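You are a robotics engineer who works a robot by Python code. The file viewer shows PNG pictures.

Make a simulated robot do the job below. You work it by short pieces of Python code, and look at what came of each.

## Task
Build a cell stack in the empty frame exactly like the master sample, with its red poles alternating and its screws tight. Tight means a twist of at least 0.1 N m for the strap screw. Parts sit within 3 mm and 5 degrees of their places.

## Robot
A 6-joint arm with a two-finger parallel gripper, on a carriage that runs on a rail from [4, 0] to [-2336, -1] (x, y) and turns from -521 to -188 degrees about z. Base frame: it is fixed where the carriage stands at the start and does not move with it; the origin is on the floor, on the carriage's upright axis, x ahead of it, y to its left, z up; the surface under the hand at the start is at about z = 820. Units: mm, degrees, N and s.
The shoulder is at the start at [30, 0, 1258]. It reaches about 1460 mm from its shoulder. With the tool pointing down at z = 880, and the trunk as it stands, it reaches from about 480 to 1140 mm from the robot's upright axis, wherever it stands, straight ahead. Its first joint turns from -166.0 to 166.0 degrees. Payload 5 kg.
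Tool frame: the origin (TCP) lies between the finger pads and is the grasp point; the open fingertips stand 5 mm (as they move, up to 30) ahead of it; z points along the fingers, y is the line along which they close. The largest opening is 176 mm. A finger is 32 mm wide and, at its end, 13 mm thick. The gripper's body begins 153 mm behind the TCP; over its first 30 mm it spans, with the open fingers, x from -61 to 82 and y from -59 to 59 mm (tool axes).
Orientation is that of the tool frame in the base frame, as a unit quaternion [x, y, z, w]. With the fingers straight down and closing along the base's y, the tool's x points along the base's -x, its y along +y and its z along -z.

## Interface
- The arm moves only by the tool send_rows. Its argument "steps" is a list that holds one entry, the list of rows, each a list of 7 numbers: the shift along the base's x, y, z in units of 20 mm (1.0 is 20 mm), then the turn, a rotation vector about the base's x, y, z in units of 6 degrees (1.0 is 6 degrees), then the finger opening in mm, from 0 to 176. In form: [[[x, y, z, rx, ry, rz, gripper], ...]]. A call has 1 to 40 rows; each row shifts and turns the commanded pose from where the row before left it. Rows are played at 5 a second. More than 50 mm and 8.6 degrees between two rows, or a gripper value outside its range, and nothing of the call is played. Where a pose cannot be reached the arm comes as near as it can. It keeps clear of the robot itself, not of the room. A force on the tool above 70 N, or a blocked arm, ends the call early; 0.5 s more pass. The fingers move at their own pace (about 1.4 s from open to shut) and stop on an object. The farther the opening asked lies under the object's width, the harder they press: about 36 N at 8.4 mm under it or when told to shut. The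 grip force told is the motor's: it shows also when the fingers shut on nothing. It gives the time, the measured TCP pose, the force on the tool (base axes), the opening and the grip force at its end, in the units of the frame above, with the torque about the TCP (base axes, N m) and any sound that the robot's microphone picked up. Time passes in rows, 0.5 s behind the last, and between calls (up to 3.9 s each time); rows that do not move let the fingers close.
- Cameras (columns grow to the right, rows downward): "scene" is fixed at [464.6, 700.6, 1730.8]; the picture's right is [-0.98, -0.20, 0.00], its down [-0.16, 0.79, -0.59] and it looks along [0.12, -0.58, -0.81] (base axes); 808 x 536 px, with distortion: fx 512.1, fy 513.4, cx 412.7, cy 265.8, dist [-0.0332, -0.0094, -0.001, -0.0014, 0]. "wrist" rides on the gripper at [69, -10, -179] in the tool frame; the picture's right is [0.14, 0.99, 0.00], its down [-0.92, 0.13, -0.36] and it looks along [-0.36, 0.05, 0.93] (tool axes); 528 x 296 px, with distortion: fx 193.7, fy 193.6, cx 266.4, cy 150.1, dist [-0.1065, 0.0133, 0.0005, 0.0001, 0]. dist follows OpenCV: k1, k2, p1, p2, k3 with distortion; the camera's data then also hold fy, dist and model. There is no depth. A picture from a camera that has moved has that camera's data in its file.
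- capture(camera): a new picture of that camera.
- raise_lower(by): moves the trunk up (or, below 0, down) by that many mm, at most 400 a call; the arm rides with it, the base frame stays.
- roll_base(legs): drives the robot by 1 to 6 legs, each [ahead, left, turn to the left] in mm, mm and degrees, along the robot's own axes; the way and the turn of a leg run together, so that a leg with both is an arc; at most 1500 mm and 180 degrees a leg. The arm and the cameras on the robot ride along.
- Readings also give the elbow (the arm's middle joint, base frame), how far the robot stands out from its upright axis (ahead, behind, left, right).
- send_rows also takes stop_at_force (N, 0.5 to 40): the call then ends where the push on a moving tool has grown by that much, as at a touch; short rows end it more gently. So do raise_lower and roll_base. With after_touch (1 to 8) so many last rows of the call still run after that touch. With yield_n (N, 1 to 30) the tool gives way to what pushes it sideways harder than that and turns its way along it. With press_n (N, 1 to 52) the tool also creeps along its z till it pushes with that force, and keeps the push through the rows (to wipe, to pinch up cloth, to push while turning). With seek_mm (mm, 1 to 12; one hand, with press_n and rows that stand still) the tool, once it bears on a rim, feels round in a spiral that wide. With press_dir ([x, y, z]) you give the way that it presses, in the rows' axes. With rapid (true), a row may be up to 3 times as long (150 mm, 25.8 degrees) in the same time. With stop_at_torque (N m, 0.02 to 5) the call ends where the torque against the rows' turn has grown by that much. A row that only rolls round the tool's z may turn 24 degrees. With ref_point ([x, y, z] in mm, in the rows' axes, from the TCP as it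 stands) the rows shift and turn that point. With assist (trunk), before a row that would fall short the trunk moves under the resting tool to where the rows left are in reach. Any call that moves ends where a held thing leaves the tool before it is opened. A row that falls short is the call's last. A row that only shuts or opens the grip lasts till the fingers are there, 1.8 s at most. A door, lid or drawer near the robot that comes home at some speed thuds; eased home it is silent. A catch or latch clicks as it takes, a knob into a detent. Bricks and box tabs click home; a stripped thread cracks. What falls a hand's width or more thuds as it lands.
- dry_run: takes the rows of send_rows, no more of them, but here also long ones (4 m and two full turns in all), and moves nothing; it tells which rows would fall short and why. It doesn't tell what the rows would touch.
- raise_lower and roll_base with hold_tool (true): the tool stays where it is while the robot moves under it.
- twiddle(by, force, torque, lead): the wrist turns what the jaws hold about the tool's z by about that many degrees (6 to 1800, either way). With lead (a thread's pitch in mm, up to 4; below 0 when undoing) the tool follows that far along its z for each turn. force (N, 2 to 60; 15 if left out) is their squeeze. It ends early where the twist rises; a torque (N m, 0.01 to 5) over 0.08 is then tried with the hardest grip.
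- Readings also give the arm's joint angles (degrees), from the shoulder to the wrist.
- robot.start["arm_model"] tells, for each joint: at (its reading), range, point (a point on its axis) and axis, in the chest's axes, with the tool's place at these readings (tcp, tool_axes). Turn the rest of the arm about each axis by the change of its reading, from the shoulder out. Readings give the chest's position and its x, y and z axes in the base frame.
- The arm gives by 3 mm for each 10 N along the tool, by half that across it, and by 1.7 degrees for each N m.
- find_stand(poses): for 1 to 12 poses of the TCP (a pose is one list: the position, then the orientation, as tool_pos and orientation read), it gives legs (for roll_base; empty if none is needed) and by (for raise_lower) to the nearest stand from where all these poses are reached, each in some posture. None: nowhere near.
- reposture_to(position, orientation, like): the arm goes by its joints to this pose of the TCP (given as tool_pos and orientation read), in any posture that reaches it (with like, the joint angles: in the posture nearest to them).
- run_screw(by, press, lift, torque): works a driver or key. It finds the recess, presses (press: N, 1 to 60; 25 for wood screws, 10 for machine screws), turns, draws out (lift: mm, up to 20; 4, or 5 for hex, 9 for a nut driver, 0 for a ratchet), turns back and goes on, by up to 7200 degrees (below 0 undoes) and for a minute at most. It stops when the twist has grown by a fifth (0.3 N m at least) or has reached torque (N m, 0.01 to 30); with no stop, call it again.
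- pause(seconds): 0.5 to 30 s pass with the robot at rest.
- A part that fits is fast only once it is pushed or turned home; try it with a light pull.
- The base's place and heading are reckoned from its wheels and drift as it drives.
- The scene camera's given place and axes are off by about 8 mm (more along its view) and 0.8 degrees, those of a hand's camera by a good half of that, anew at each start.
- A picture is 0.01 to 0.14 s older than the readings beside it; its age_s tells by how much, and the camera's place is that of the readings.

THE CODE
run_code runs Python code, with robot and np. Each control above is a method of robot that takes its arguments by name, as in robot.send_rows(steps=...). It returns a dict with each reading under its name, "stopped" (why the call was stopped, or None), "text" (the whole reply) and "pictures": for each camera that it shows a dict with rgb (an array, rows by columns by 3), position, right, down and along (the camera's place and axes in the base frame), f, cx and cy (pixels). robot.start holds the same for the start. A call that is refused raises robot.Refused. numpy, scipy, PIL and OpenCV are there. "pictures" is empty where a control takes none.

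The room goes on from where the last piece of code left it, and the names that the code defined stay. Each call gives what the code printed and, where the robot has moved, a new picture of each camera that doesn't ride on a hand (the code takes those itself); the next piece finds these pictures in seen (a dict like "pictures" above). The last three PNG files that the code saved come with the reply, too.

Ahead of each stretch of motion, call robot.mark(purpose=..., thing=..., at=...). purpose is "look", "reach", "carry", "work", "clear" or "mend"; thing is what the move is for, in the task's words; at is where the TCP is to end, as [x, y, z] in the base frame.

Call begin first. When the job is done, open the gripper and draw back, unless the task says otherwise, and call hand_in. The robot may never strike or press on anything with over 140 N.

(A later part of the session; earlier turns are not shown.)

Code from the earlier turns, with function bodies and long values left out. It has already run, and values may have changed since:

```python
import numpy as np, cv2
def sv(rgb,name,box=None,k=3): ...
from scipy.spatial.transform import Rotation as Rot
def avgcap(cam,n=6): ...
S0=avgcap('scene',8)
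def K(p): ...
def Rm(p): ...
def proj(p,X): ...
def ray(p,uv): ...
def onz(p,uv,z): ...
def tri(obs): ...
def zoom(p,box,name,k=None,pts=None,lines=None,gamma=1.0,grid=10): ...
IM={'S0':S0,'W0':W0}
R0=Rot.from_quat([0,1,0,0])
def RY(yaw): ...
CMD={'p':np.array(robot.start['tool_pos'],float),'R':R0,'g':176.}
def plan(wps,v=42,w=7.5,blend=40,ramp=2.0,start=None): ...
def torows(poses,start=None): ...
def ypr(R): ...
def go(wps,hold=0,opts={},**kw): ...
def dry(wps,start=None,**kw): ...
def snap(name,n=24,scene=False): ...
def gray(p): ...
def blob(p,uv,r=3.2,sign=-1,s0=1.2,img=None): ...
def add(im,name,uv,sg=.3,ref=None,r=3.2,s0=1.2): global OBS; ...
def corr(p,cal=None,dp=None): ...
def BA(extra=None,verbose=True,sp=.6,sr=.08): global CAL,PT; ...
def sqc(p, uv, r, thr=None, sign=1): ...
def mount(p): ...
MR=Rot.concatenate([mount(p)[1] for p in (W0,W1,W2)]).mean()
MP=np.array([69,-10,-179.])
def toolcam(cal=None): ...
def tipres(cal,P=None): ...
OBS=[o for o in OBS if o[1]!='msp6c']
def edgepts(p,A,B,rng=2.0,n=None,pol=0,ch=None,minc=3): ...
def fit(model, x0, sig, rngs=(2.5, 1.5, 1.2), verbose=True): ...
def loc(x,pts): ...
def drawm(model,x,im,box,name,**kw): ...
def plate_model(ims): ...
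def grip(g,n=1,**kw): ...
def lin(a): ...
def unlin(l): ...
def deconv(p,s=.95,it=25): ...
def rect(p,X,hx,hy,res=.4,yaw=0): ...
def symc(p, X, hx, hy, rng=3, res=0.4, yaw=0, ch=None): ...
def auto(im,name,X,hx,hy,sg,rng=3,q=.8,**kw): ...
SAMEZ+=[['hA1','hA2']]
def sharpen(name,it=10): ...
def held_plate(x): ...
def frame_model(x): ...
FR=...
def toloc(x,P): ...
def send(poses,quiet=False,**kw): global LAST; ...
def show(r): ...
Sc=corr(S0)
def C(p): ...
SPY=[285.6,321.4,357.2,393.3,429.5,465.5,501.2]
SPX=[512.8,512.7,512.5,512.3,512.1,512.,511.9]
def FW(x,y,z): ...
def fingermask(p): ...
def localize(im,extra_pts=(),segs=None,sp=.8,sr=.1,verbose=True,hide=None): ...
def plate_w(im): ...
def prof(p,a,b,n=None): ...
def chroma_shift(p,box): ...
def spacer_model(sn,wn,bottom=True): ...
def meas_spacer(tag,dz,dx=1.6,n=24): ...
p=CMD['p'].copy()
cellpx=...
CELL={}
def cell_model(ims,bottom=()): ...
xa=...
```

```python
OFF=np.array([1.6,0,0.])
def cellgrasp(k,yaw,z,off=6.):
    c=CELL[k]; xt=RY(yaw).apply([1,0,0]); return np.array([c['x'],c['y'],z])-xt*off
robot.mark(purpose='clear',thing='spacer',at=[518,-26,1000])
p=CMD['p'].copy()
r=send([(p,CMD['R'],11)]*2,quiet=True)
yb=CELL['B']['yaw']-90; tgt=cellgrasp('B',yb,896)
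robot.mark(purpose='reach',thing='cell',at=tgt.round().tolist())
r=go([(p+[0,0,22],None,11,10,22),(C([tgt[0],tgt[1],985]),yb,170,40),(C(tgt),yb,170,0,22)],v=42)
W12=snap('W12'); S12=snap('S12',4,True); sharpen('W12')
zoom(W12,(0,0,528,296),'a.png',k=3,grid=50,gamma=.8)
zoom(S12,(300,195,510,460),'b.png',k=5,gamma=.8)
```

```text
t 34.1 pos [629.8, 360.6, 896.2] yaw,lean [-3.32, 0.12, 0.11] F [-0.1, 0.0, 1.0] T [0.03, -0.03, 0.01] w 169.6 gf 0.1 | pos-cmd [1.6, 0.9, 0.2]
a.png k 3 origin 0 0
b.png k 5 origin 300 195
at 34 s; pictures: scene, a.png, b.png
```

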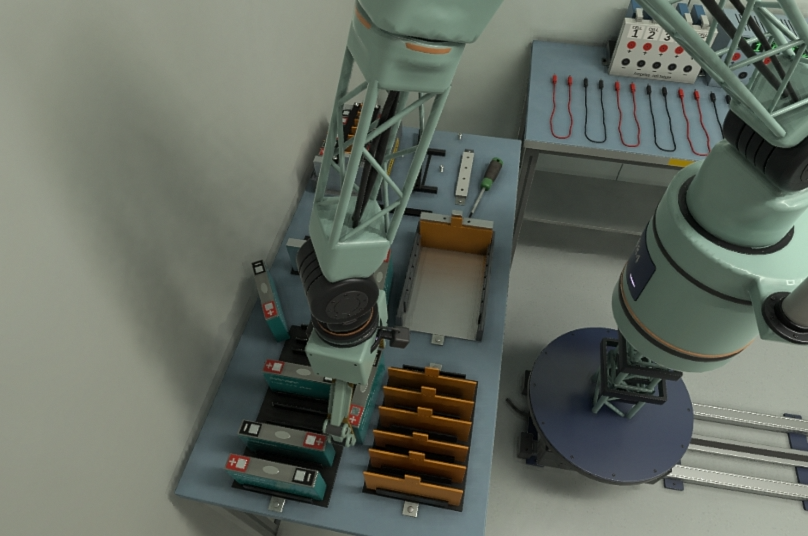

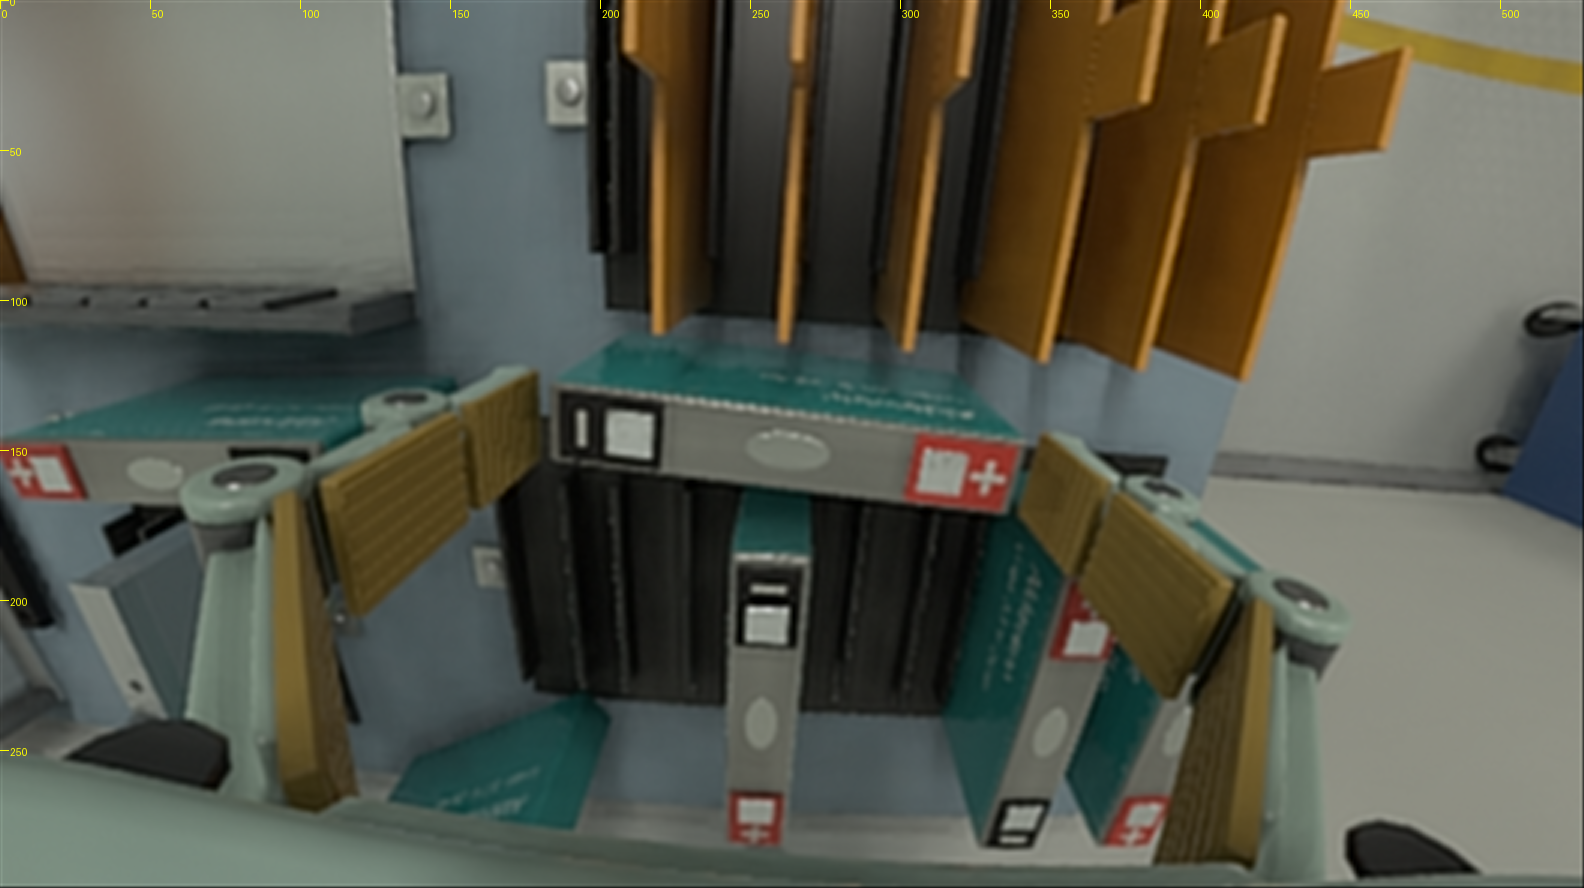

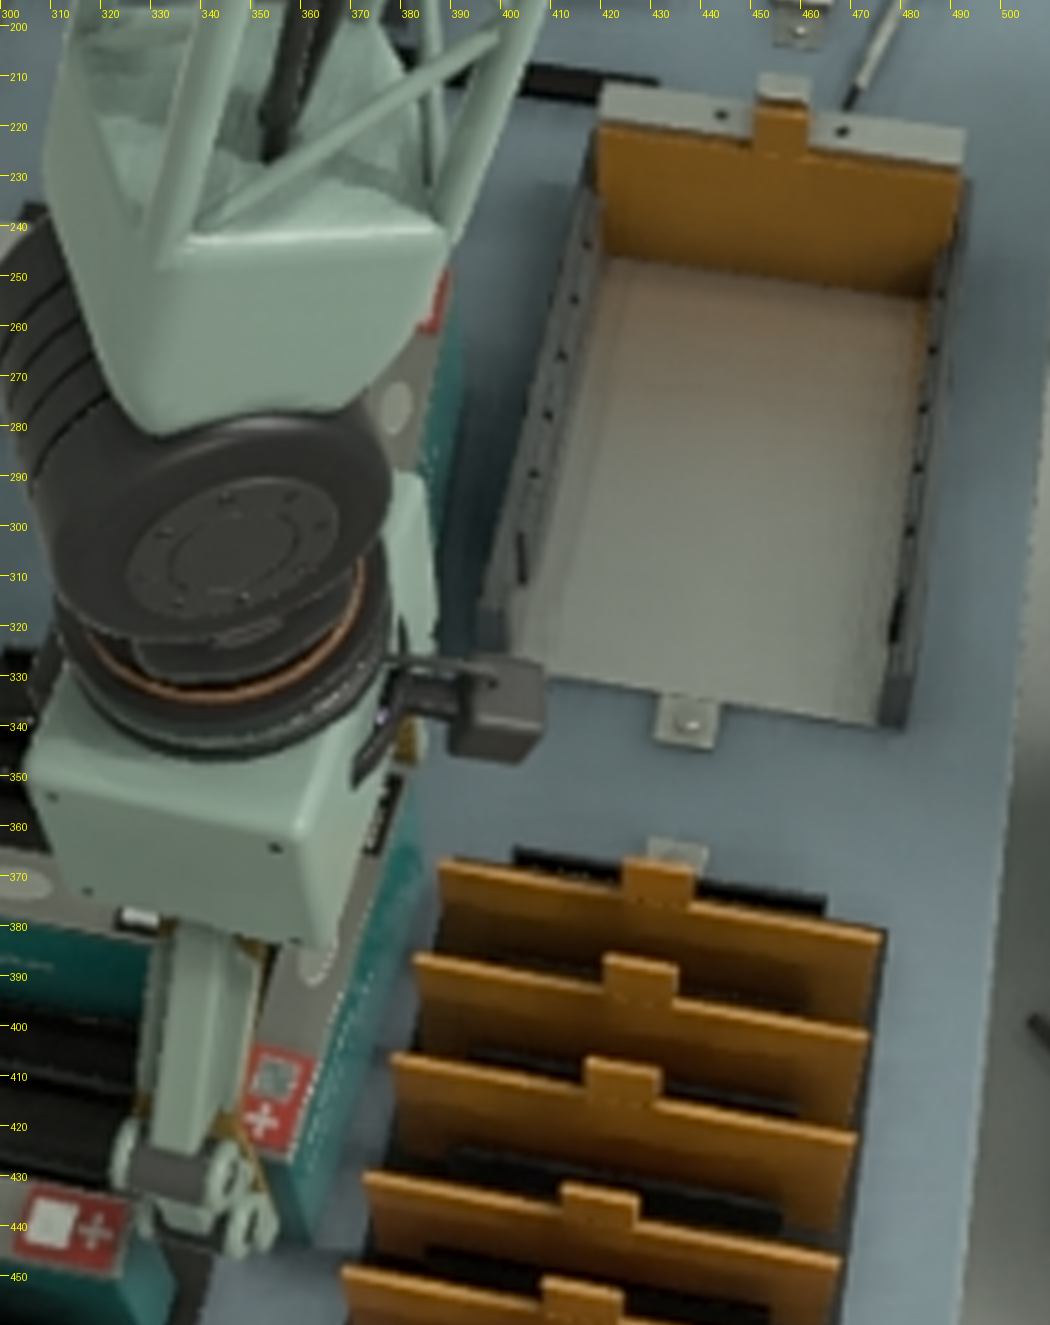

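```python
def handview(im):
    p=IM[im]; R=(R0.as_matrix()@MR.as_matrix()).T
    q=dict(p,position=R0.apply(MP),right=R[0],down=R[1],along=R[2],dp=None); IM['H']=q; return q
def term_model(ims,both=(1,-1)):
    def m(x):
        o=[]; s=x['s']
        for im in ims:
            for sg_ in both:
                c=48*sg_
                for a,b in [((c-5,-s),(c+5,-s)),((c-5,s),(c+5,s)),((c-s,-5),(c-s,5)),((c+s,-5),(c+s,5))]:
                    P=Rot.from_euler('xy',[x.get('rx',0),x.get('ry',0)],degrees=True).apply([(*a,0),(*b,0)])
                    o.append((im,*loc(x,P),dict(ch=(0,.5,.5))))
        return o
    return m
def inhand(im,z=11.3,x=-6,verbose=1):
    q=handview(im)
    P=np.array([symc(q,[x,s*48,z],10.5,11,4,ch='min')[0] for s in(1,-1)])
    x0=dict(x=P[:,0].mean(),y=P[:,1].mean(),z=z,yaw=np.degrees(np.arctan2(*(P[0]-P[1])[1::-1])),s=7.1)
    return fit(term_model(['H']),x0,dict(x=3,y=3,z=3,yaw=2,s=.5),rngs=(1.5,1.2),verbose=verbose)
ih=inhand('W12')
r=grip(120,3)
W13=snap('W13'); sharpen('W13'); ih=inhand('W13')
zoom(W13,(130,90,400,230),'a.png',k=5,gamma=.8)
```

```text
{'x': (-4.31, 0.13), 'y': (-0.62, 0.07), 'z': (11.8, 0.25), 'yaw': (90.07, 0.1), 's': (7.06, 0.06)}
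t 35.3 pos [629.7, 360.8, 896.4] yaw,lean [-3.21, 0.11, -0.0] F ('mean', [-0.37, -0.17, 1.2]) T [0.09, -0.09, 0.02] w 148.0 gf 35.7 | pos-cmd [1.5, 1.1, 0.4]
{'x': (-4.22, 0.13), 'y': (0.17, 0.08), 'z': (11.24, 0.26), 'yaw': (90.15, 0.1), 's': (7.1, 0.06)}
a.png k 5 origin 130 90
at 35 s; pictures: scene, a.png
```

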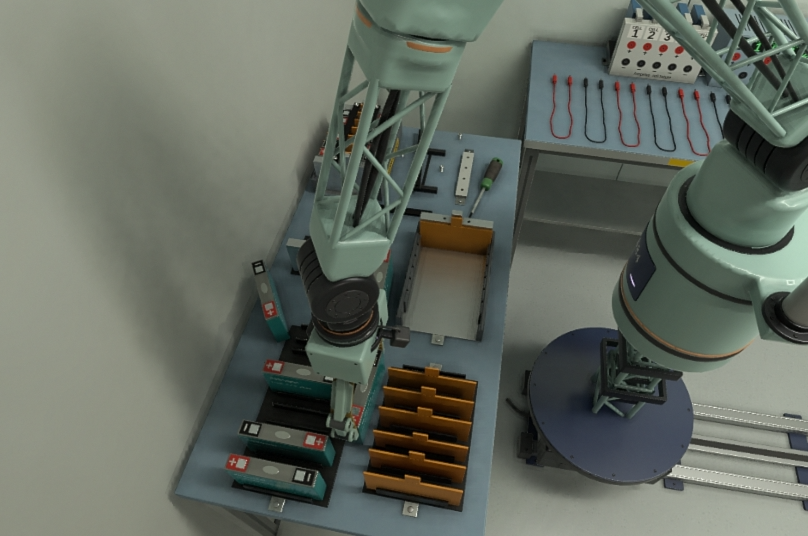

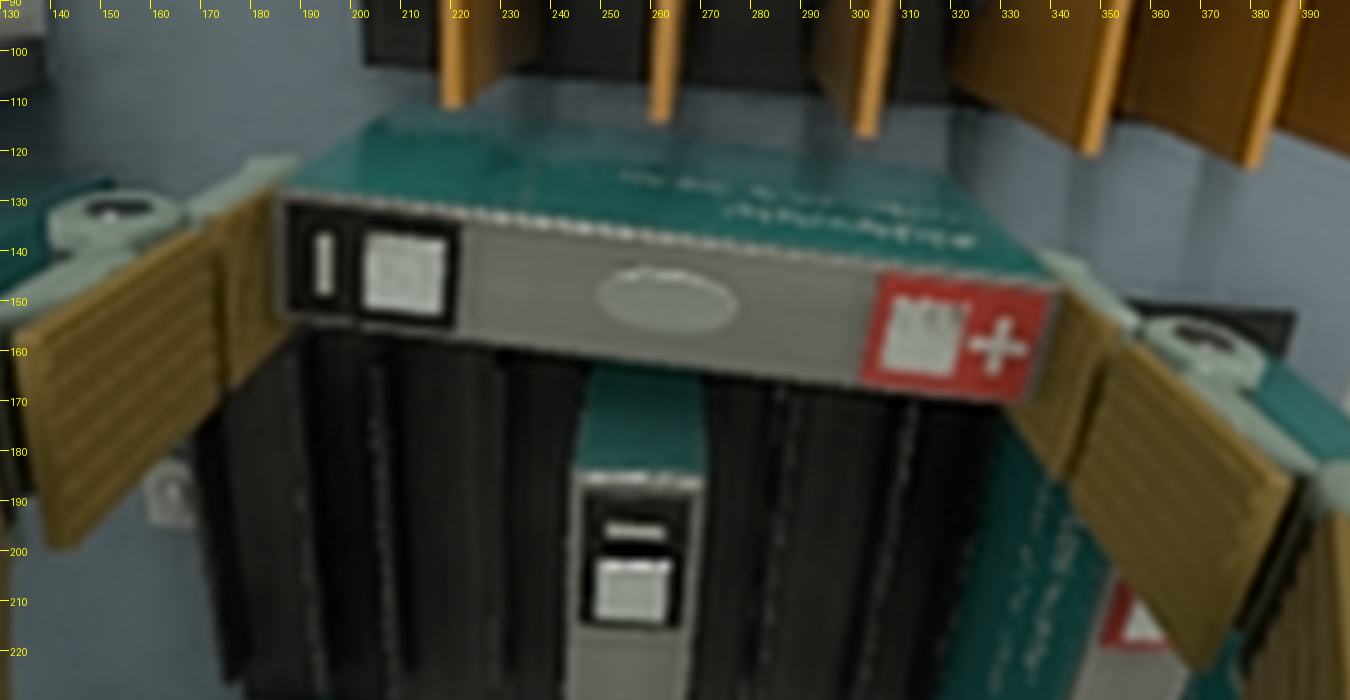

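```python
OFFF=np.array([2.3,.2,0])
def slot_tcp(ih,ly,z,lx=0):
    yaw=90+FR['yaw']-(((ih['yaw']+90)%180)-90 if abs(((ih['yaw']+90)%180)-90)<45 else (ih['yaw']%180)-90)
    d=Rot.from_euler('z',yaw,degrees=True).apply([ih['x'],ih['y'],0]); return FW(lx,ly,z)-d,yaw
hp,yw=slot_tcp(ih,-76.25+5,953); print(hp,yw)
robot.mark(purpose='carry',thing='cell',at=slot_tcp(ih,-76.25,901)[0].round().tolist())
p=CMD['p'].copy()
r=go([(p+[0,0,130],None,None,40,32),(hp-OFFF+[0,35,75],yw,None,45),(hp-OFFF,yw,None,0,22)],hold=2,v=38)
W14=snap('W14'); S14=snap('S14',4,True); sharpen('W14'); ih=inhand('W14')
zoom(W14,(0,0,528,296),'a.png',k=3,grid=50,gamma=.8)
zoom(S14,(390,170,520,290),'b.png',k=9,gamma=.8)
```

```text
[519.1  -2.4 953. ] 90.19622260611284
t 40.1 pos [517.9, -1.7, 953.7] yaw,lean [89.84, 0.0, 0.0] F ('mean', [-0.33, -0.37, -7.81]) T [0.05, -0.01, 0.01] w 148.0 gf 35.4 | pos-cmd [1.1, 0.9, 0.7]
{'x': (-4.02, 0.13), 'y': (0.13, 0.07), 'z': (11.13, 0.25), 'yaw': (90.19, 0.1), 's': (7.07, 0.06)}
a.png k 3 origin 0 0
b.png k 9 origin 390 170
at 40 s; pictures: scene, a.png, b.png
```

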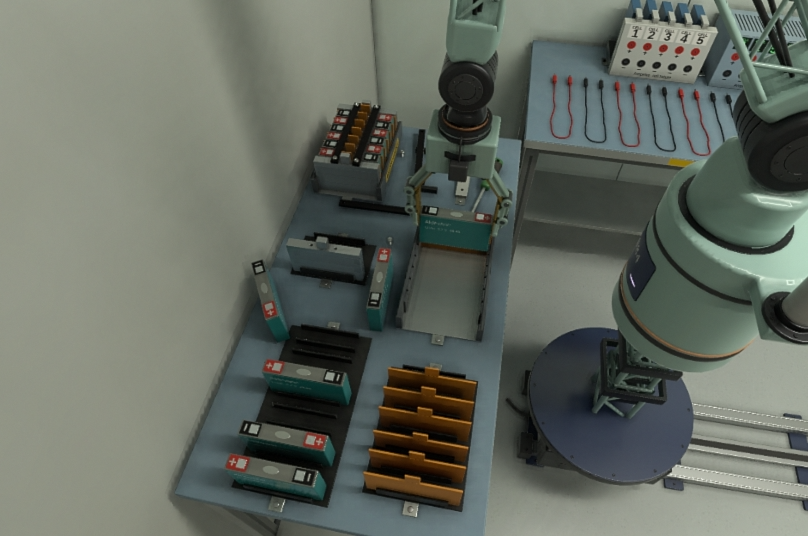

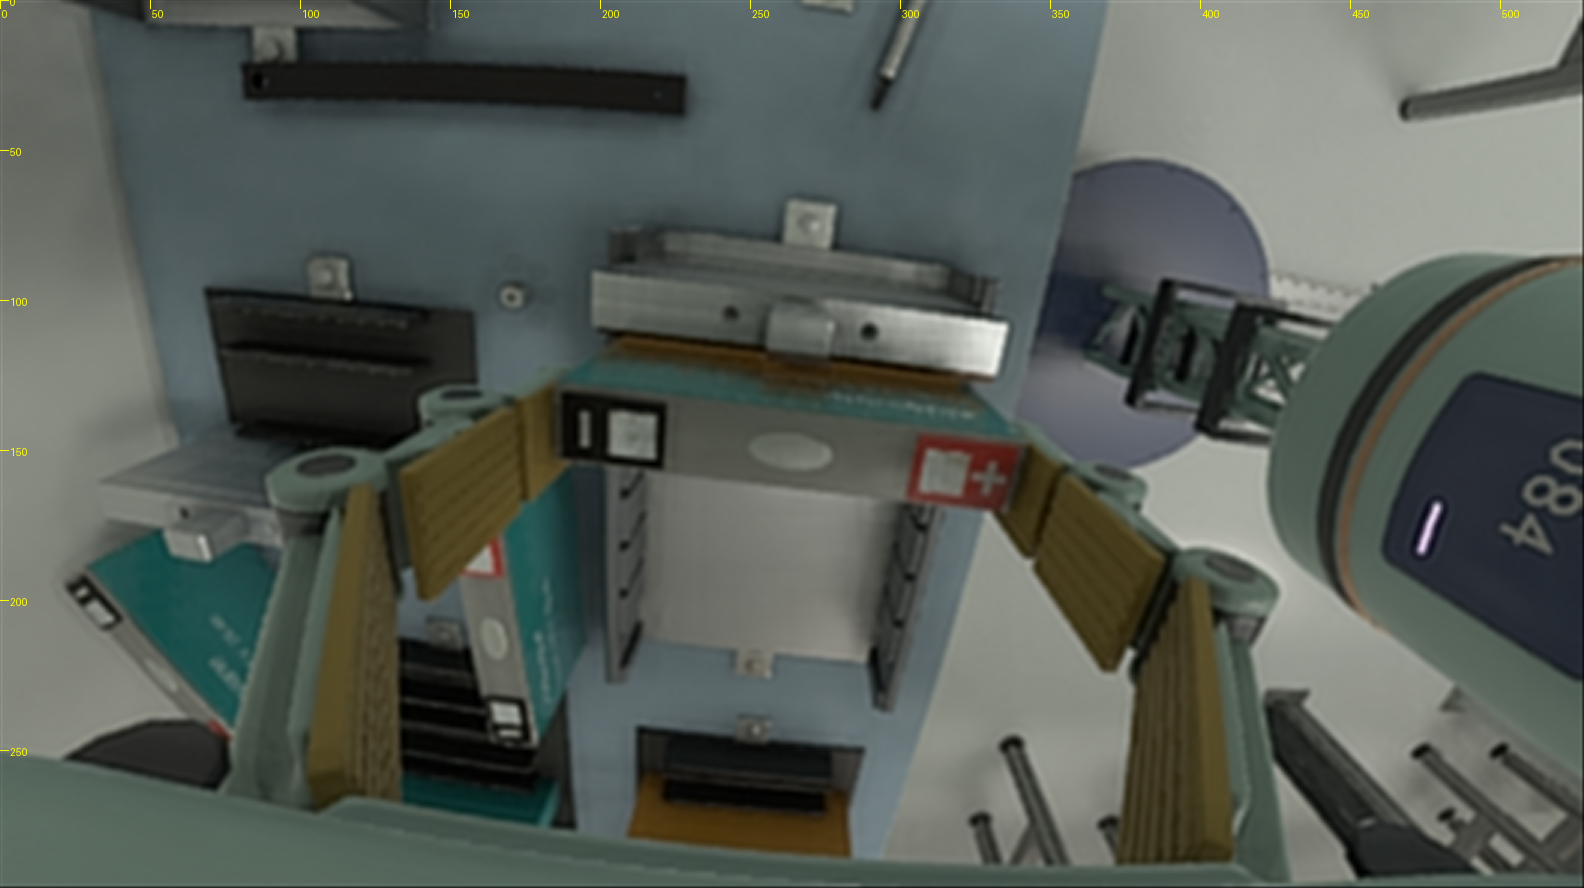

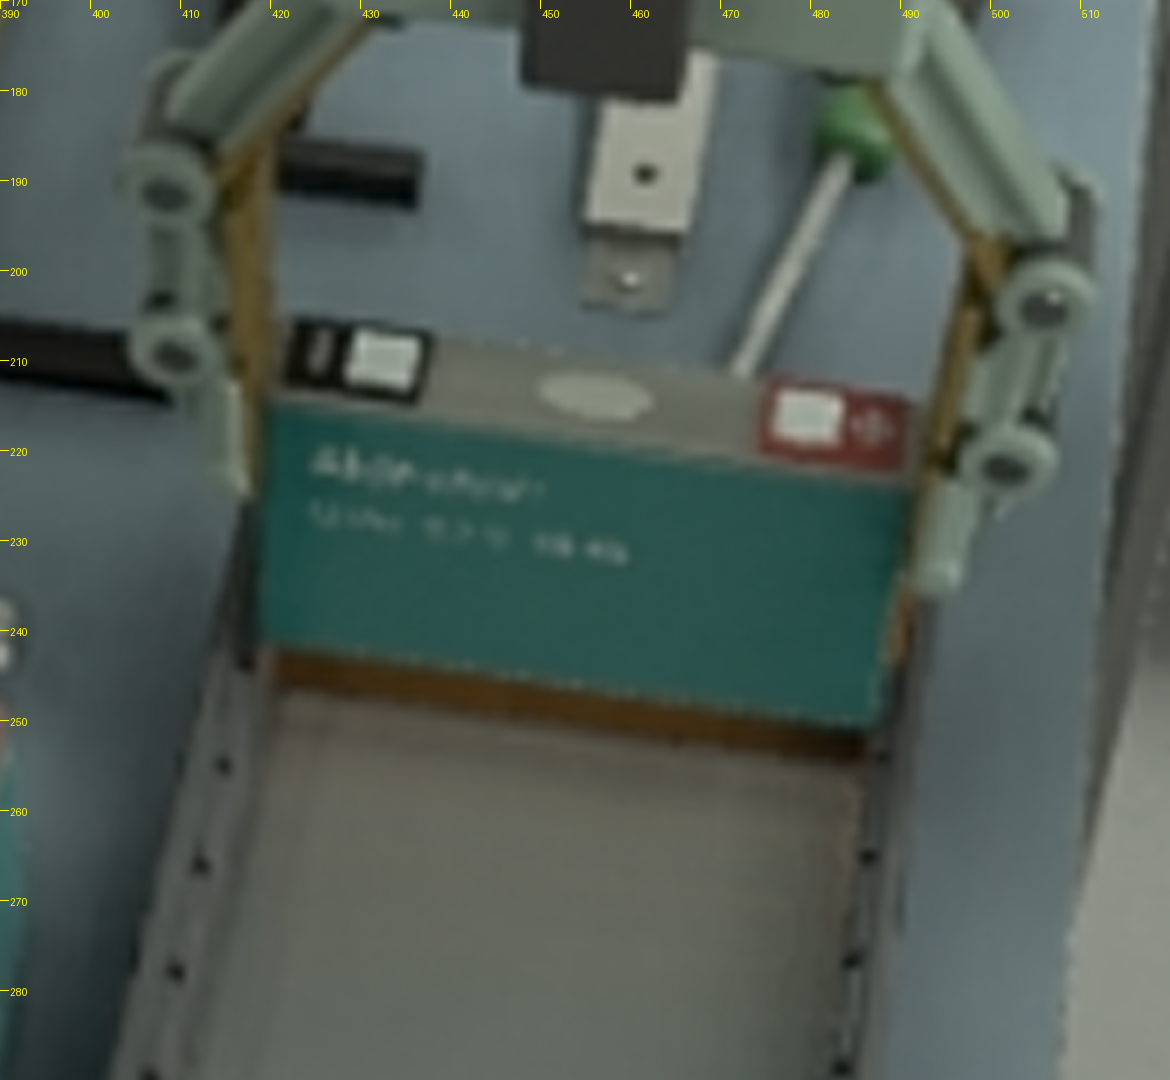

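```python
def rawb(im,uv,r=3,s0=1.3): p=IM[im]; return blob(dict(p,rgbf=p.get('raw',p['rgbf'])),uv,r,-1,s0)
add('W14','fA1',rawb('W14',(289.6,110.2),3.5,1.6),.15);add('W14','fA2',rawb('W14',(243.6,104.3),3.5,1.6),.2)
add('S12','fA1',rawb('S12',(468.4,221.1),2.4,.9),.12);add('S12','fA2',rawb('S12',(444.2,217.7),2.4,.9),.12)
add('W9','fA1',rawb('W9',(256.8,109.5)),.15)
for k in('h1','h2','h3','h4'): add('W9',k,rawb('W9',proj(corr(IM['W9']),PT[k])[0],3,1.2),.12)
for im in('W14','W9','W12','W7','W4','W1','S12','W0'):
    for k,X,h in[('ftA',loc(FR,[(0,-139.7,-1)])[0],15),('ftB',loc(FR,[(0,139.7,-1)])[0],15)]:
        pass
add('W14','scrD',(170.6,98.9),.3);add('W14','st2b',(85.9,26.8),.4);add('W14','st2a',(219.3,31.3),.6);add('W14','etab',(109.8,92.5),.4);add('W14','ft1',(270.3,74.8),.4);add('W14','ft2',(251,220.8),.5);add('W14','stab',(251.3,243),.4)
add('W14','eB1',rawb('W14',(61.5,171),2.5,1.1),.3)
add('S12','stab',(435.5,366.3),.8)
auto('W14','cAm',PT['cAm'],11,10.5,.25,ch='min',yaw=3.5)
for k,s in(('hBp',-1),('hBm',1)):
    X=loc(FR,[(48*s,-71.25,964.3-FR['z'])])[0]
    auto('W14',k,X,10.5,11,.12,rng=4,ch='min'); auto('S14',k,X,10.5,11,.15,rng=4,ch='min')
SAMEZ+=[['fA1','fA2'],['hBp','hBm']]
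print();BA(tipres,verbose=False,sp=1.,sr=.12)
for k in ('fA1','fA2','hBp','hBm','ft1','ft2','h1','h4','scrD','cAm','p1','p6'): print(k,PT[k],[(o[0],np.round(proj(corr(IM[o[0]]),PT[k])[0]-o[2:4],1).tolist()) for o in OBS if o[1]==k])
print([(k,np.round(IM[k]['dp'],2).tolist()) for k in('W0','W1','W2','W3','W4','W9','W14')])
FR=fit(frame_model,FR,dict(x=3,y=3,z=4,yaw=1,Lb=5,Wo=4,H=5,tw=2,tz=3),rngs=(1.5,1.2,1.2))
Sc=corr(S0)
print(toloc(FR,[PT[k] for k in('fA1','fA2','hBp','hBm')]))
g=toloc(FR,onz(Sc,[(488,253.8),(486.4,265.1),(484.8,276.7),(483.6,288.6),(481.9,301.1),(417.4,243.6),(414.8,254.8),(412.3,266),(409.6,277.7),(406.6,289.6)],FR['z']+42)); print(g.mean(0))
```

```text
W14 cAm [-0.1  2.5] 0.99  | W14 hBp [-0.7  1.8] 0.82  | S14 hBp [ 0.2 -2. ] 0.96  | W14 hBm [-0.4  1.3] 0.93  | S14 hBm [ 0.4 -2.1] 0.97  | 
cal [-1.58, -4.29, 1.66, 0.27, 0.2, 0.99, 3.94, -0.72, 3.81, -0.1, 0.04, 0.39] 
sd [2.08, 1.99, 2.56, 0.09, 0.1, 0.11, 0.43, 0.52, 1.0, 0.09, 0.09, 0.12] cost 306.55680973250384 350
fA1 [493.1 -37.7 911.4] [('W14', [0.1, -0.0]), ('S12', [-0.1, 0.1]), ('W9', [-0.0, 0.0])]
fA2 [544.8 -38.1 911.4] [('W14', [-0.1, 0.0]), ('S12', [0.1, -0.0])]
hBp [470.6  -6.7 965.9] [('W14', [0.0, -0.0]), ('S14', [-0.0, 0.1])]
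hBm [566.3  -6.7 965.8] [('W14', [-0.0, 0.0]), ('S14', [0.2, 0.0])]
ft1 [518.5 -74.5 821.6] [('S0', [0.5, 0.4]), ('W0', [-0.3, -0.3]), ('W1', [0.3, -0.1]), ('W4', [0.6, -0.3]), ('W14', [-0.5, -0.3])]
ft2 [518.  204.2 821.6] [('S0', [0.0, -0.3]), ('W0', [0.0, 0.3]), ('W1', [0.3, 0.0]), ('W4', [-0.4, -0.2]), ('W14', [0.0, 0.5])]
h1 [ 525.6 -335.   827.2] [('S0', [-0.1, 0.0]), ('W0', [0.0, 0.0]), ('W1', [0.1, 0.0]), ('W4', [-0.1, 0.0]), ('W9', [-0.0, -0.1])]
h4 [ 525.1 -214.7  827.3] [('S0', [-0.0, -0.0]), ('W0', [-0.1, -0.0]), ('W1', [-0.1, 0.0]), ('W4', [0.1, -0.0]), ('W9', [-0.0, -0.0])]
scrD [664.9 -22.4 832.4] [('S0', [0.3, 0.4]), ('W0', [1.1, 0.5]), ('W1', [0.4, 0.4]), ('W2', [-0.1, 0.1]), ('W3', [0.2, -0.0]), ('W14', [0.1, -0.4])]
cAm [646.7 181.6 907.6] [('S0', [-0.2, 0.2]), ('W1', [-0.0, 0.2]), ('W2', [-0.1, -0.2]), ('W3', [0.1, -0.0]), ('W4', [-0.1, -0.1]), ('W14', [-0.3, -0.1])]
p1 [ 752.5 -350.5  912.3] [('S0', [0.1, 0.1]), ('W0', [-0.0, 0.0]), ('W2', [-0.2, -0.0]), ('W4', [0.2, 0.1])]
p6 [ 752.  -197.8  912.3] [('S0', [0.0, -0.0]), ('W0', [-0.1, 0.2]), ('W1', [0.0, 0.1]), ('W2', [-0.0, -0.1]), ('W3', [0.0, -0.0])]
[('W0', [-0.36, 0.62, 0.43, -0.03, 0.03, -0.01]), ('W1', [0.31, 0.03, 0.86, 0.1, -0.09, -0.0]), ('W2', [0.37, 0.64, -0.47, 0.0, 0.01, 0.0]), ('W3', [0.04, -0.17, -0.75, 0.02, 0.02, 0.02]), ('W4', [0.86, -1.83, -0.48, -0.15, -0.12, -0.05]), ('W9', [-0.2, -0.24, 0.72, 0.01, 0.05, 0.08]), ('W14', [-0.33, -0.63, -0.65, 0.06, 0.15, 0.0])]
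{'x': (518.04, 0.08), 'y': (65.25, 0.08), 'z': (821.16, 0.18), 'yaw': (0.33, 0.04), 'Lb': (127.52, 0.09), 'Wo': (85.97, 0.09), 'H': (44.33, 0.26), 'tw': (11.76, 0.14), 'tz': (2.51, 1.06)}
[[ -25.5 -102.8   90.3]
 [  26.2 -103.5   90.2]
 [ -47.8  -71.6  144.8]
 [  47.8  -72.2  144.7]]
[ 0.5 -0.4 42. ]
at 40 s; pictures: none, as the robot has not moved
```

```python
def outl(th=3.5,drop=True):
    global OBS
    bad=[]
    for o in OBS:
        if o[1] in PT:
            e=proj(corr(IM[o[0]]),PT[o[1]])[0]-o[2:4]
            if np.abs(e).max()>th*o[4]: bad.append(o); print(o[:2],e,end=' | ')
    if drop: OBS=[o for o in OBS if o not in bad]
    print()
outl(3.5)
BA(tipres,verbose=False,sp=1.,sr=.12); outl(2.5,False)
print([(k,np.round(IM[k]['dp'],2).tolist()) for k in('W0','W1','W2','W3','W4','W9','W14')])
FR=fit(frame_model,FR,dict(x=3,y=3,z=4,yaw=1,Lb=5,Wo=4,H=5,tw=2,tz=3),rngs=(1.5,1.2,1.2))
Sc=corr(S0)
print(toloc(FR,[PT[k] for k in('fA1','fA2','hBp','hBm')]))
g=toloc(FR,onz(Sc,[(488,253.8),(486.4,265.1),(484.8,276.7),(483.6,288.6),(481.9,301.1),(417.4,243.6),(414.8,254.8),(412.3,266),(409.6,277.7),(406.6,289.6)],FR['z']+42)); print(g.mean(0))
```

```text
('W14', 'eB1') [29.3  4.2] | 
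cal [-1.73, -3.55, 1.76, 0.31, 0.2, 1.01, 4.1, -0.91, 3.72, -0.15, 0.01, 0.4] 
sd [2.08, 1.97, 2.56, 0.09, 0.1, 0.11, 0.43, 0.52, 1.0, 0.09, 0.09, 0.12] cost 87.9033474889915 348

[('W0', [-0.24, 0.52, 0.31, -0.02, 0.04, -0.01]), ('W1', [0.41, 0.06, 0.8, 0.12, -0.08, -0.01]), ('W2', [0.48, 0.67, -0.57, 0.0, 0.01, -0.01]), ('W3', [0.16, -0.08, -0.82, 0.03, 0.02, 0.01]), ('W4', [0.87, -1.69, -0.44, -0.13, -0.1, -0.05]), ('W9', [-0.37, -0.32, 1.0, 0.01, 0.06, 0.07]), ('W14', [-0.31, -1.03, -0.72, 0.02, 0.1, 0.06])]
{'x': (518.13, 0.08), 'y': (65.32, 0.08), 'z': (821.18, 0.18), 'yaw': (0.32, 0.04), 'Lb': (127.52, 0.09), 'Wo': (85.95, 0.09), 'H': (44.33, 0.26), 'tw': (11.76, 0.14), 'tz': (2.75, 1.05)}
[[ -25.5 -103.    90. ]
 [  26.2 -103.8   89.9]
 [ -47.9  -71.9  144.4]
 [  47.9  -72.5  144.3]]
[ 0.5 -0.4 42. ]
at 40 s; pictures: none, as the robot has not moved
```

```python
FR['x']+=.25
TEAL=dict(ch=(-1,.6,.4),minc=2)
def heldcell_model(sn,wn):
    tm=term_model([k for k in(sn,wn) if k])
    def m(x):
        o=tm(x); L,T,Hh=74,13.25,x['Hh']
        def S(im,a,b,**k):
            P=Rot.from_euler('xy',[x['rx'],x['ry']],degrees=True).apply(np.array([a,b],float)); o.append((im,*loc(x,P),k))
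        if sn:
            S(sn,(-L+4,T,-x['t']),(L-4,T,-x['t']),ch=(1,0,0)); S(sn,(-L+4,T,-Hh),(L-4,T,-Hh),ch=(0,.5,.5))
        return o
    return m
def meas_cell(sn,wn,X,verbose=1):
    x=fit(heldcell_model(sn,wn),dict(x=X[0],y=X[1],z=X[2],yaw=.32,rx=0,ry=0,s=7.1,Hh=91,t=2.5),dict(x=3,y=3,z=3,yaw=1,rx=.3,ry=.3,s=.4,Hh=2,t=1.5),rngs=(2,1.2,1.2),verbose=verbose)
    print('local',toloc(FR,[x['x'],x['y'],x['z']])[0],'yaw',round(x['yaw']-FR['yaw'],2)); return x
xc=meas_cell('S14','W14',(PT['hBp']+PT['hBm'])/2,2)
def plate_top(ims):
    def m(x):
        L,T=x['L'],x['T']
        return [(im,*loc(x,[(*a,0),(*b,0)])) for im in ims for a,b in [((-L+3,-T),(-18,-T)),((18,-T),(L-3,-T)),((-L+3,T),(-18,T)),((18,T),(L-3,T)),((-L,-T+2),(-L,T-2)),((L,-T+2),(L,T-2))]]
    return m
for ims in(['W14'],['S12'],['W14','S12']):
    PA=fit(plate_top(ims),dict(x=519,y=-38,z=911.5,yaw=.3,T=10,L=78),dict(x=3,y=3,yaw=1,T=.5,L=.5,z=2 if len(ims)>1 else .01),verbose=2); print(toloc(FR,[PA['x'],PA['y'],PA['z']]))
drawm(plate_top(['W14']),PA,'W14',(185,60,350,150),'a.png',gamma=.8)
```

```text
{'x': (518.36, 0.08), 'y': (-6.93, 0.09), 'z': (965.26, 0.16), 'yaw': (0.05, 0.1), 'rx': (-0.01, 0.29), 'ry': (0.11, 0.16), 's': (7.09, 0.05), 'Hh': (90.71, 0.67), 't': (3.94, 0.47)}
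[('S14', 2, -0.02), ('S14', 2, 0.14), ('S14', 2, -0.03), ('S14', 2, -0.3), ('S14', 2, -0.02), ('S14', 2, 0.08), ('S14', 2, -0.09), ('S14', 2, -0.07), ('W14', 3, -0.06), ('W14', 3, 0.0), ('W14', 3, -0.12), ('W14', 3, 0.05), ('W14', 3, -0.08), ('W14', 3, 0.17), ('W14', 3, 0.04), ('W14', 3, 0.15), ('S14', 21, 0.01), ('S14', 21, -0.0)]
local [ -0.4 -72.3 144.1] yaw -0.27
{'x': (519.13, 0.1), 'y': (-38.29, 0.07), 'z': (911.5, 0.01), 'yaw': (0.37, 0.08), 'T': (9.98, 0.07), 'L': (77.99, 0.1)}
[('W14', 16, -0.04), ('W14', 16, 0.02), ('W14', 16, 0.03), ('W14', 16, -0.04), ('W14', 4, -0.0), ('W14', 4, -0.0)]
[[   0.2 -103.6   90.3]]
{'x': (519.58, 0.27), 'y': (-37.98, 0.19), 'z': (911.5, 0.01), 'yaw': (0.29, 0.21), 'T': (10.23, 0.18), 'L': (78.13, 0.24)}
[('S12', 8, -0.01), ('S12', 8, -0.04), ('S12', 9, -0.03), ('S12', 8, 0.02), ('S12', 2, 0.01), ('S12', 2, -0.02)]
[[   0.6 -103.3   90.3]]
{'x': (519.17, 0.1), 'y': (-38.24, 0.07), 'z': (911.21, 0.19), 'yaw': (0.36, 0.08), 'T': (10.03, 0.07), 'L': (78.1, 0.12)}
[('W14', 16, -0.02), ('W14', 16, 0.06), ('W14', 16, -0.01), ('W14', 16, -0.06), ('W14', 4, 0.04), ('W14', 4, 0.04), ('S12', 8, -0.07), ('S12', 8, -0.12), ('S12', 9, 0.08), ('S12', 8, 0.06), ('S12', 2, -0.16), ('S12', 2, -0.25)]
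[[   0.2 -103.6   90. ]]
a.png k 8 origin 185 60
at 40 s; pictures: a.png
```

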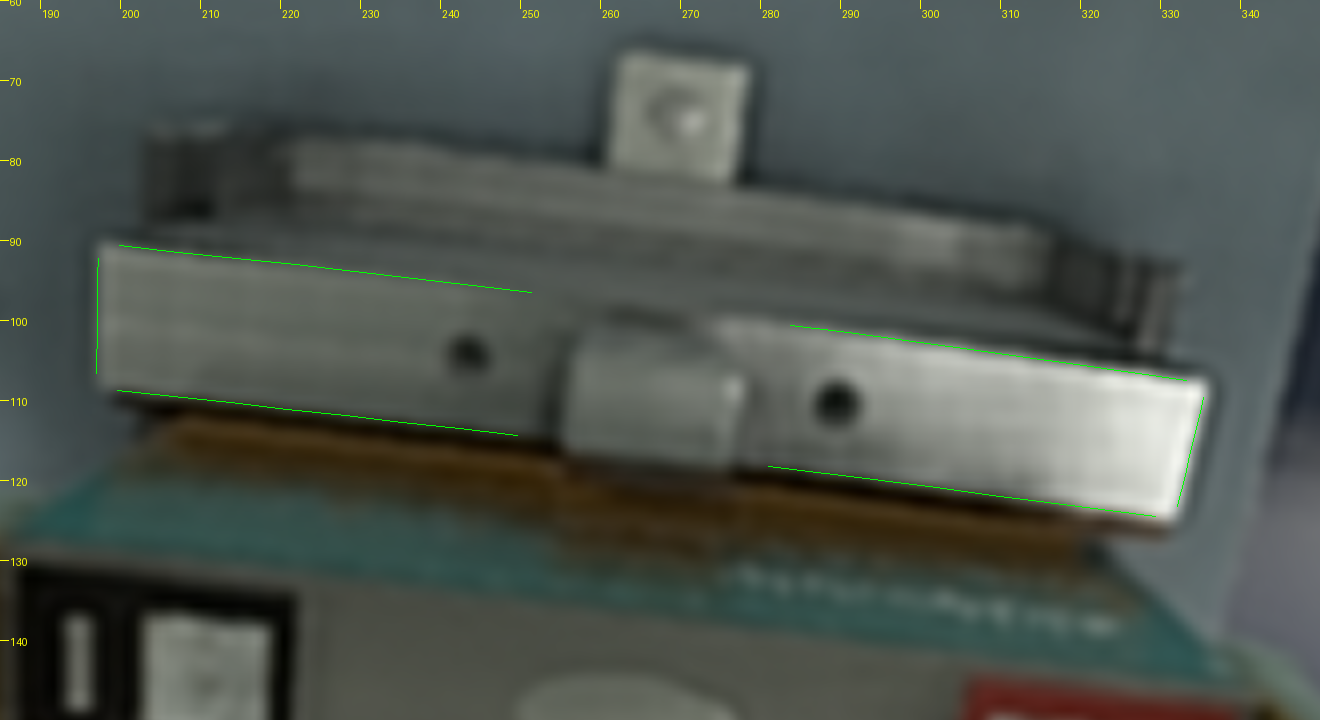

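```python
def FD(dx,dy,dz): return Rot.from_euler('z',FR['yaw'],degrees=True).apply([dx,dy,dz])
def cmdyaw(): return ypr(CMD['R'])[0]
p=CMD['p'].copy(); y0=cmdyaw()+.27
r=go([(p+FD(.45,-1.5,-5),y0,None,2),(p+FD(.45,-4.3,-44),y0,None,2),(p+FD(.45,-4.3,-58),y0,None,0,3)],v=5,ramp=1,opts=dict(stop_at_force=6))
print('sank',p[2]-CMD['p'][2])
W15=snap('W15'); S15=snap('S15',4,True); sharpen('W15')
zoom(W15,(150,50,380,230),'a.png',k=6,gamma=.8)
zoom(S15,(390,190,520,290),'b.png',k=9,gamma=.8)
```

```text
t 43.6 pos [520.1, -6.8, 900.2] yaw,lean [90.49, -0.08, 0.08] F [0.6, 0.8, -7.5] T [0.02, 0.0, -0.04] w 148.0 gf 36.4 | pos-cmd [2.8, 0.1, 0.0]
  > stopped in row 15: the force on the tool changed by as much as was asked; the commanded pose now lies on the row's line, as far along as the tool got
sank 52.799999999999955
a.png k 6 origin 150 50
b.png k 9 origin 390 190
at 44 s; pictures: scene, a.png, b.png
```

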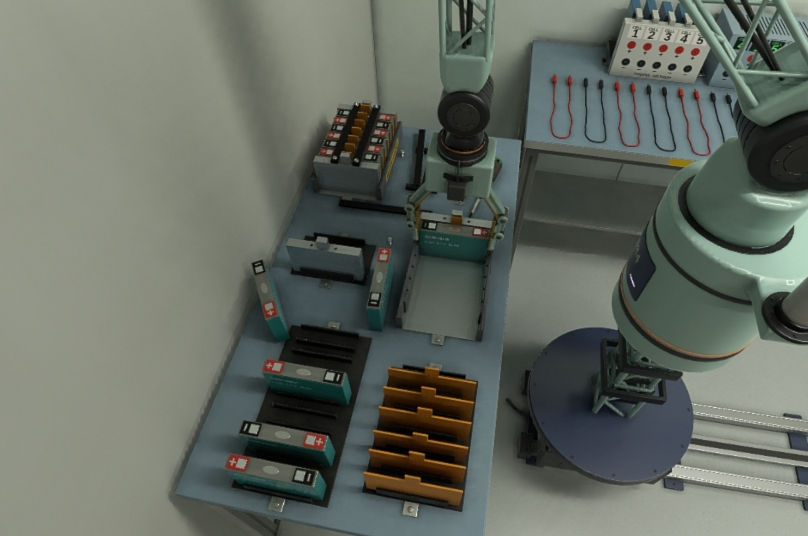

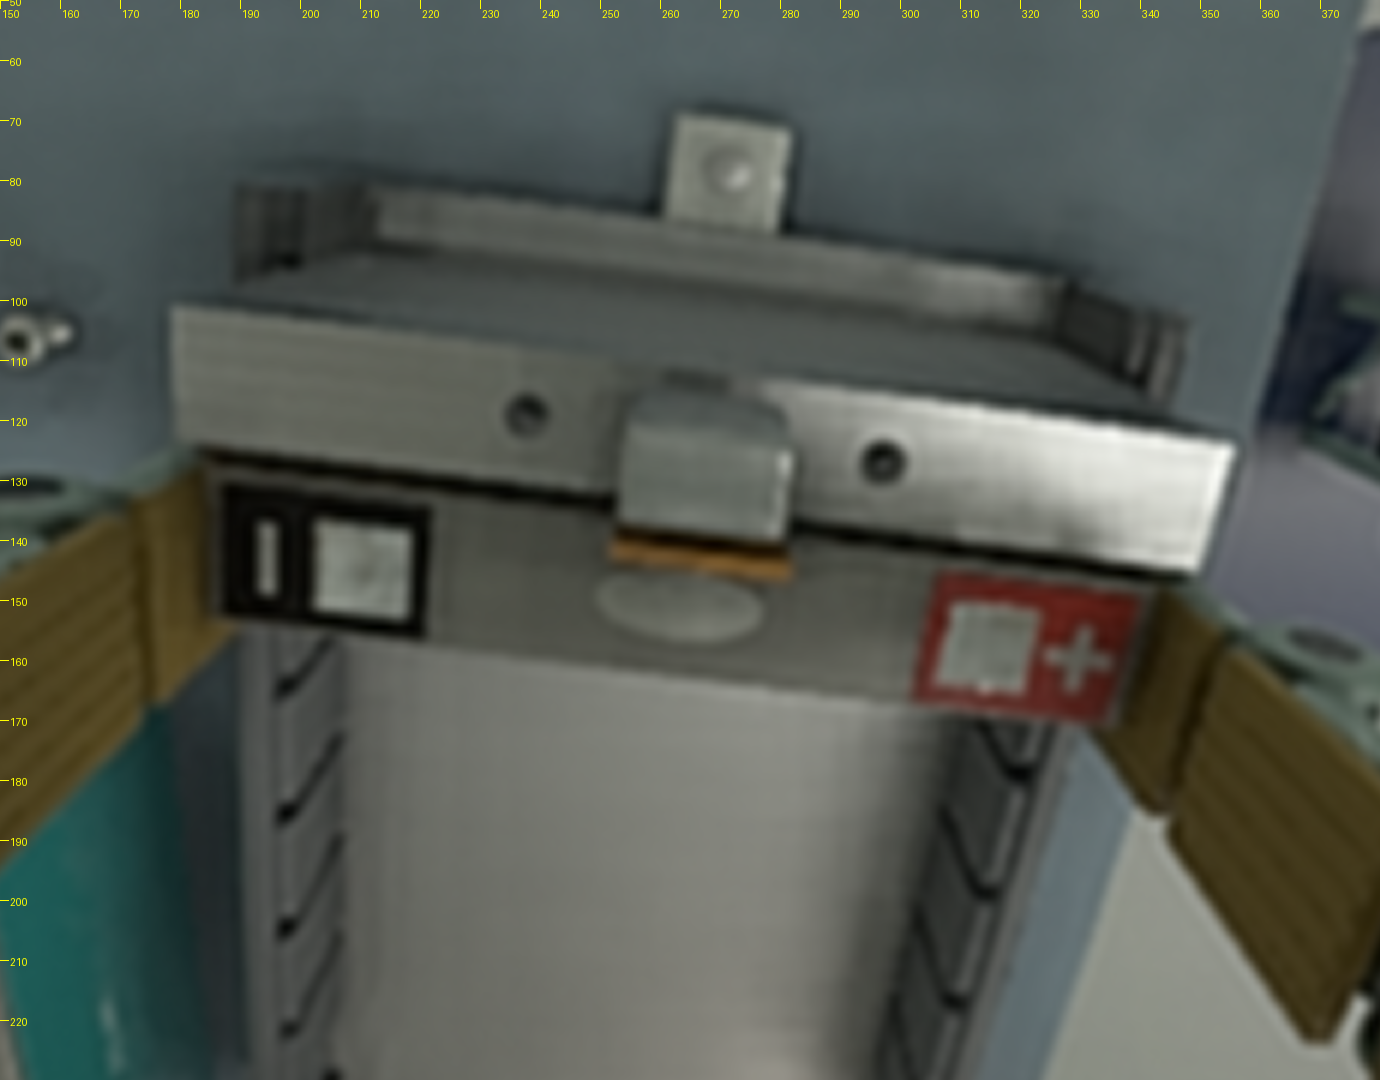

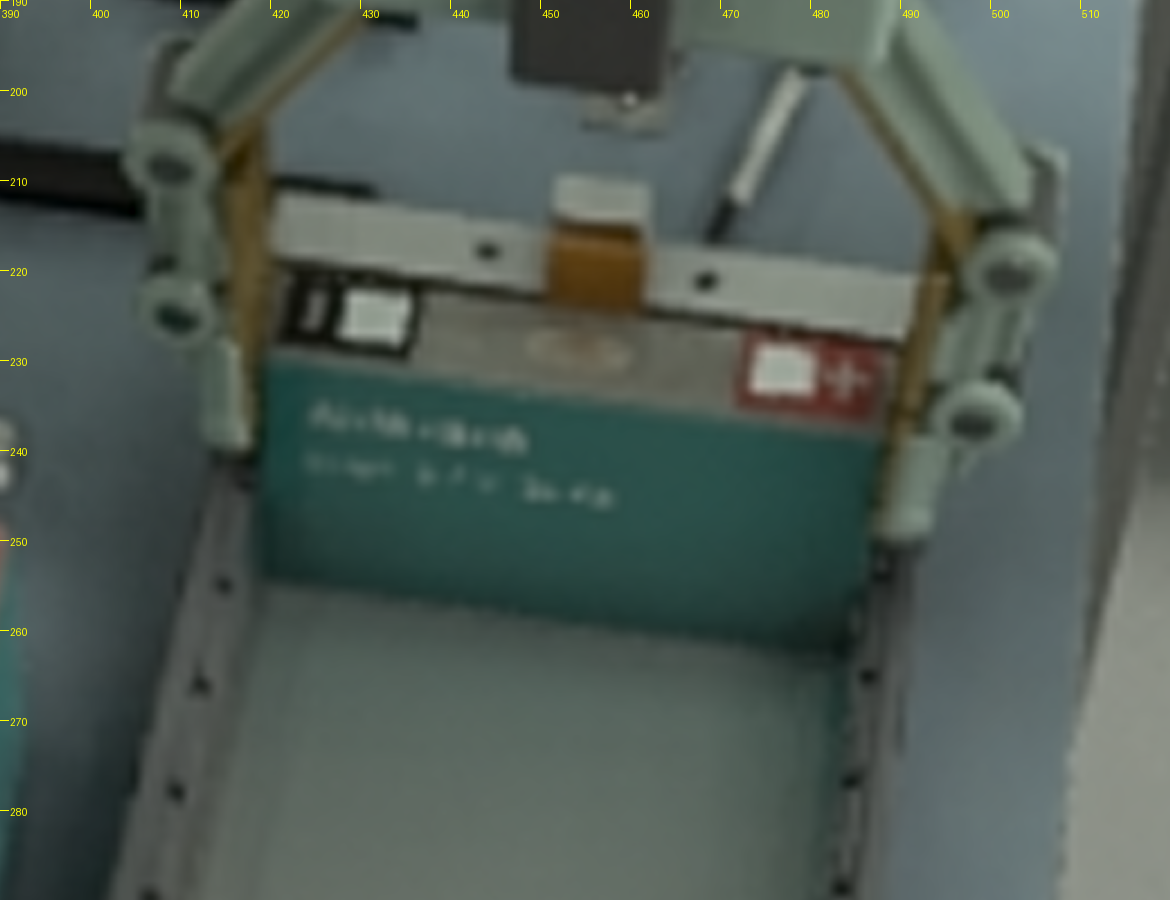

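```python
PAl=toloc(FR,[PA['x'],PA['y'],PA['z']])[0]
def segs90(y_from):
    Lb,Wo,H=FR['Lb'],FR['Wo'],FR['H']; c=dict(ch=(-1,.2,.8),minc=1.5); ax,ay,az=PAl
    s=[((ax+a,ay-10,az),(ax+b,ay-10,az),{}) for a,b in((-75,-18),(18,75))]+[((ax+sx*78,ay-8,az),(ax+sx*78,ay+8,az),{}) for sx in(1,-1)]
    s+=[((ax+a,ay+10,az),(ax+b,ay+10,az),{}) for a,b in((-75,-20),(20,75))]
    if y_from<Lb-20: s+=[((sx*Wo,y_from,H),(sx*Wo,Lb-3,H),c) for sx in(1,-1)]
    s+=[((-66,Lb,0),(-18,Lb,0),{}),((18,Lb,0),(66,Lb,0),{})] if y_from<90 else []
    return s
localize('W15',segs=segs90(-20),sp=1.2,sr=.15)
xc=meas_cell('S15','W15',FW(0,-76.5,912.3))
```

```text
W15 dp [-0.39, 0.23, 0.76, 0.16, -0.16, -0.05] pts 0 edges 10 rms 0.51 cam [ 524.7  -76.9 1076.3]
{'x': (519.42, 0.09), 'y': (-12.11, 0.1), 'z': (913.02, 0.18), 'yaw': (0.47, 0.1), 'rx': (-0.03, 0.29), 'ry': (0.23, 0.19), 's': (7.1, 0.05), 'Hh': (90.2, 0.73), 't': (4.4, 0.51)}
local [  0.6 -77.4  91.8] yaw 0.15
at 44 s; pictures: none, as the robot has not moved
```

```python
OFFR=np.array([0,-1.2,-1.2])
def release_cell_get_spacer(i,depth=17):
    p=CMD['p'].copy()
    robot.mark(purpose='clear',thing='cell',at=(p+[0,0,70]).round().tolist())
    send([(p+[0,0,-.8],CMD['R'],120),(p+[0,0,-.8],CMD['R'],162),(p+[0,0,-.8],CMD['R'],162)],quiet=True)
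    tgt=np.array([SPX[i],SPY[i],930.7+29.5-depth])
    robot.mark(purpose='reach',thing='spacer',at=tgt.round().tolist())
    y0=cmdyaw()
    go([(p+[0,0,48],None,162,0,26),(p+[0,10,92],y0-4,16,30,30),(tgt-OFFR+[0,0,52],.35,16,22),(tgt-OFFR,.35,16,0,18)],v=42,w=8)
    return grip(0,2)
def carry_spacer(ly,dy=3.5,depth=17):
    p=CMD['p'].copy(); zh=FR['z']+112+29.5-depth
    robot.mark(purpose='carry',thing='spacer',at=FW(0,ly,zh).round().tolist())
    h=FW(0,ly+dy,zh+53)-OFFF
    return go([(p+[0,0,68],None,0,24,24),(h+[0,45,6],.33,0,30),(h,.33,0,0,22)],hold=1,v=42)
r=release_cell_get_spacer(1)
r=carry_spacer(-61)
x=meas_spacer('16',38.2,0)
zoom(IM['W16'],(205,45,365,200),'a.png',k=7,gamma=.8)
zoom(IM['S16'],(405,180,510,275),'b.png',k=10,gamma=.8)
```

```text
t 49.3 pos [514.7, 322.0, 943.8] yaw,lean [0.23, -0.11, 0.11] F [0.4, 0.9, -0.3] T [0.0, 0.02, 0.01] w 16.0 gf 0.0 | pos-cmd [2.0, -0.6, -0.6]
t 50.2 pos [514.6, 322.1, 943.8] yaw,lean [0.23, -0.11, -0.0] F ('mean', [0.14, -0.14, 0.06]) T [0.01, -0.02, -0.05] w 2.8 gf 29.5 | pos-cmd [1.9, -0.5, -0.6]
t 53.6 pos [516.9, 8.7, 998.7] yaw,lean [0.23, -0.11, 0.11] F [0.5, 1.1, -0.5] T [0.01, 0.01, 0.0] w 2.8 gf 29.7 | pos-cmd [0.5, 1.1, 0.0]
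W16 dp [-0.46, -0.86, 1.32, 0.02, 0.01, 0.03] pts 4 edges 11 rms 0.62 cam [ 447.8    3.  1174.2]
{'x': (516.57, 0.23), 'y': (8.83, 0.22), 'z': (959.91, 0.36), 'yaw': (0.18, 0.23), 'rx': (-0.01, 0.2), 'ry': (0.54, 0.26), 'T': (1.75, 0.1), 'Hh': (84.0, 0.58), 'b': (0.88, 0.21)}
local top [ -2.1 -56.5 138.7] start [ -2.6 -55.7 140.1]
a.png k 7 origin 205 45
b.png k 10 origin 405 180
at 54 s; pictures: scene, a.png, b.png
```

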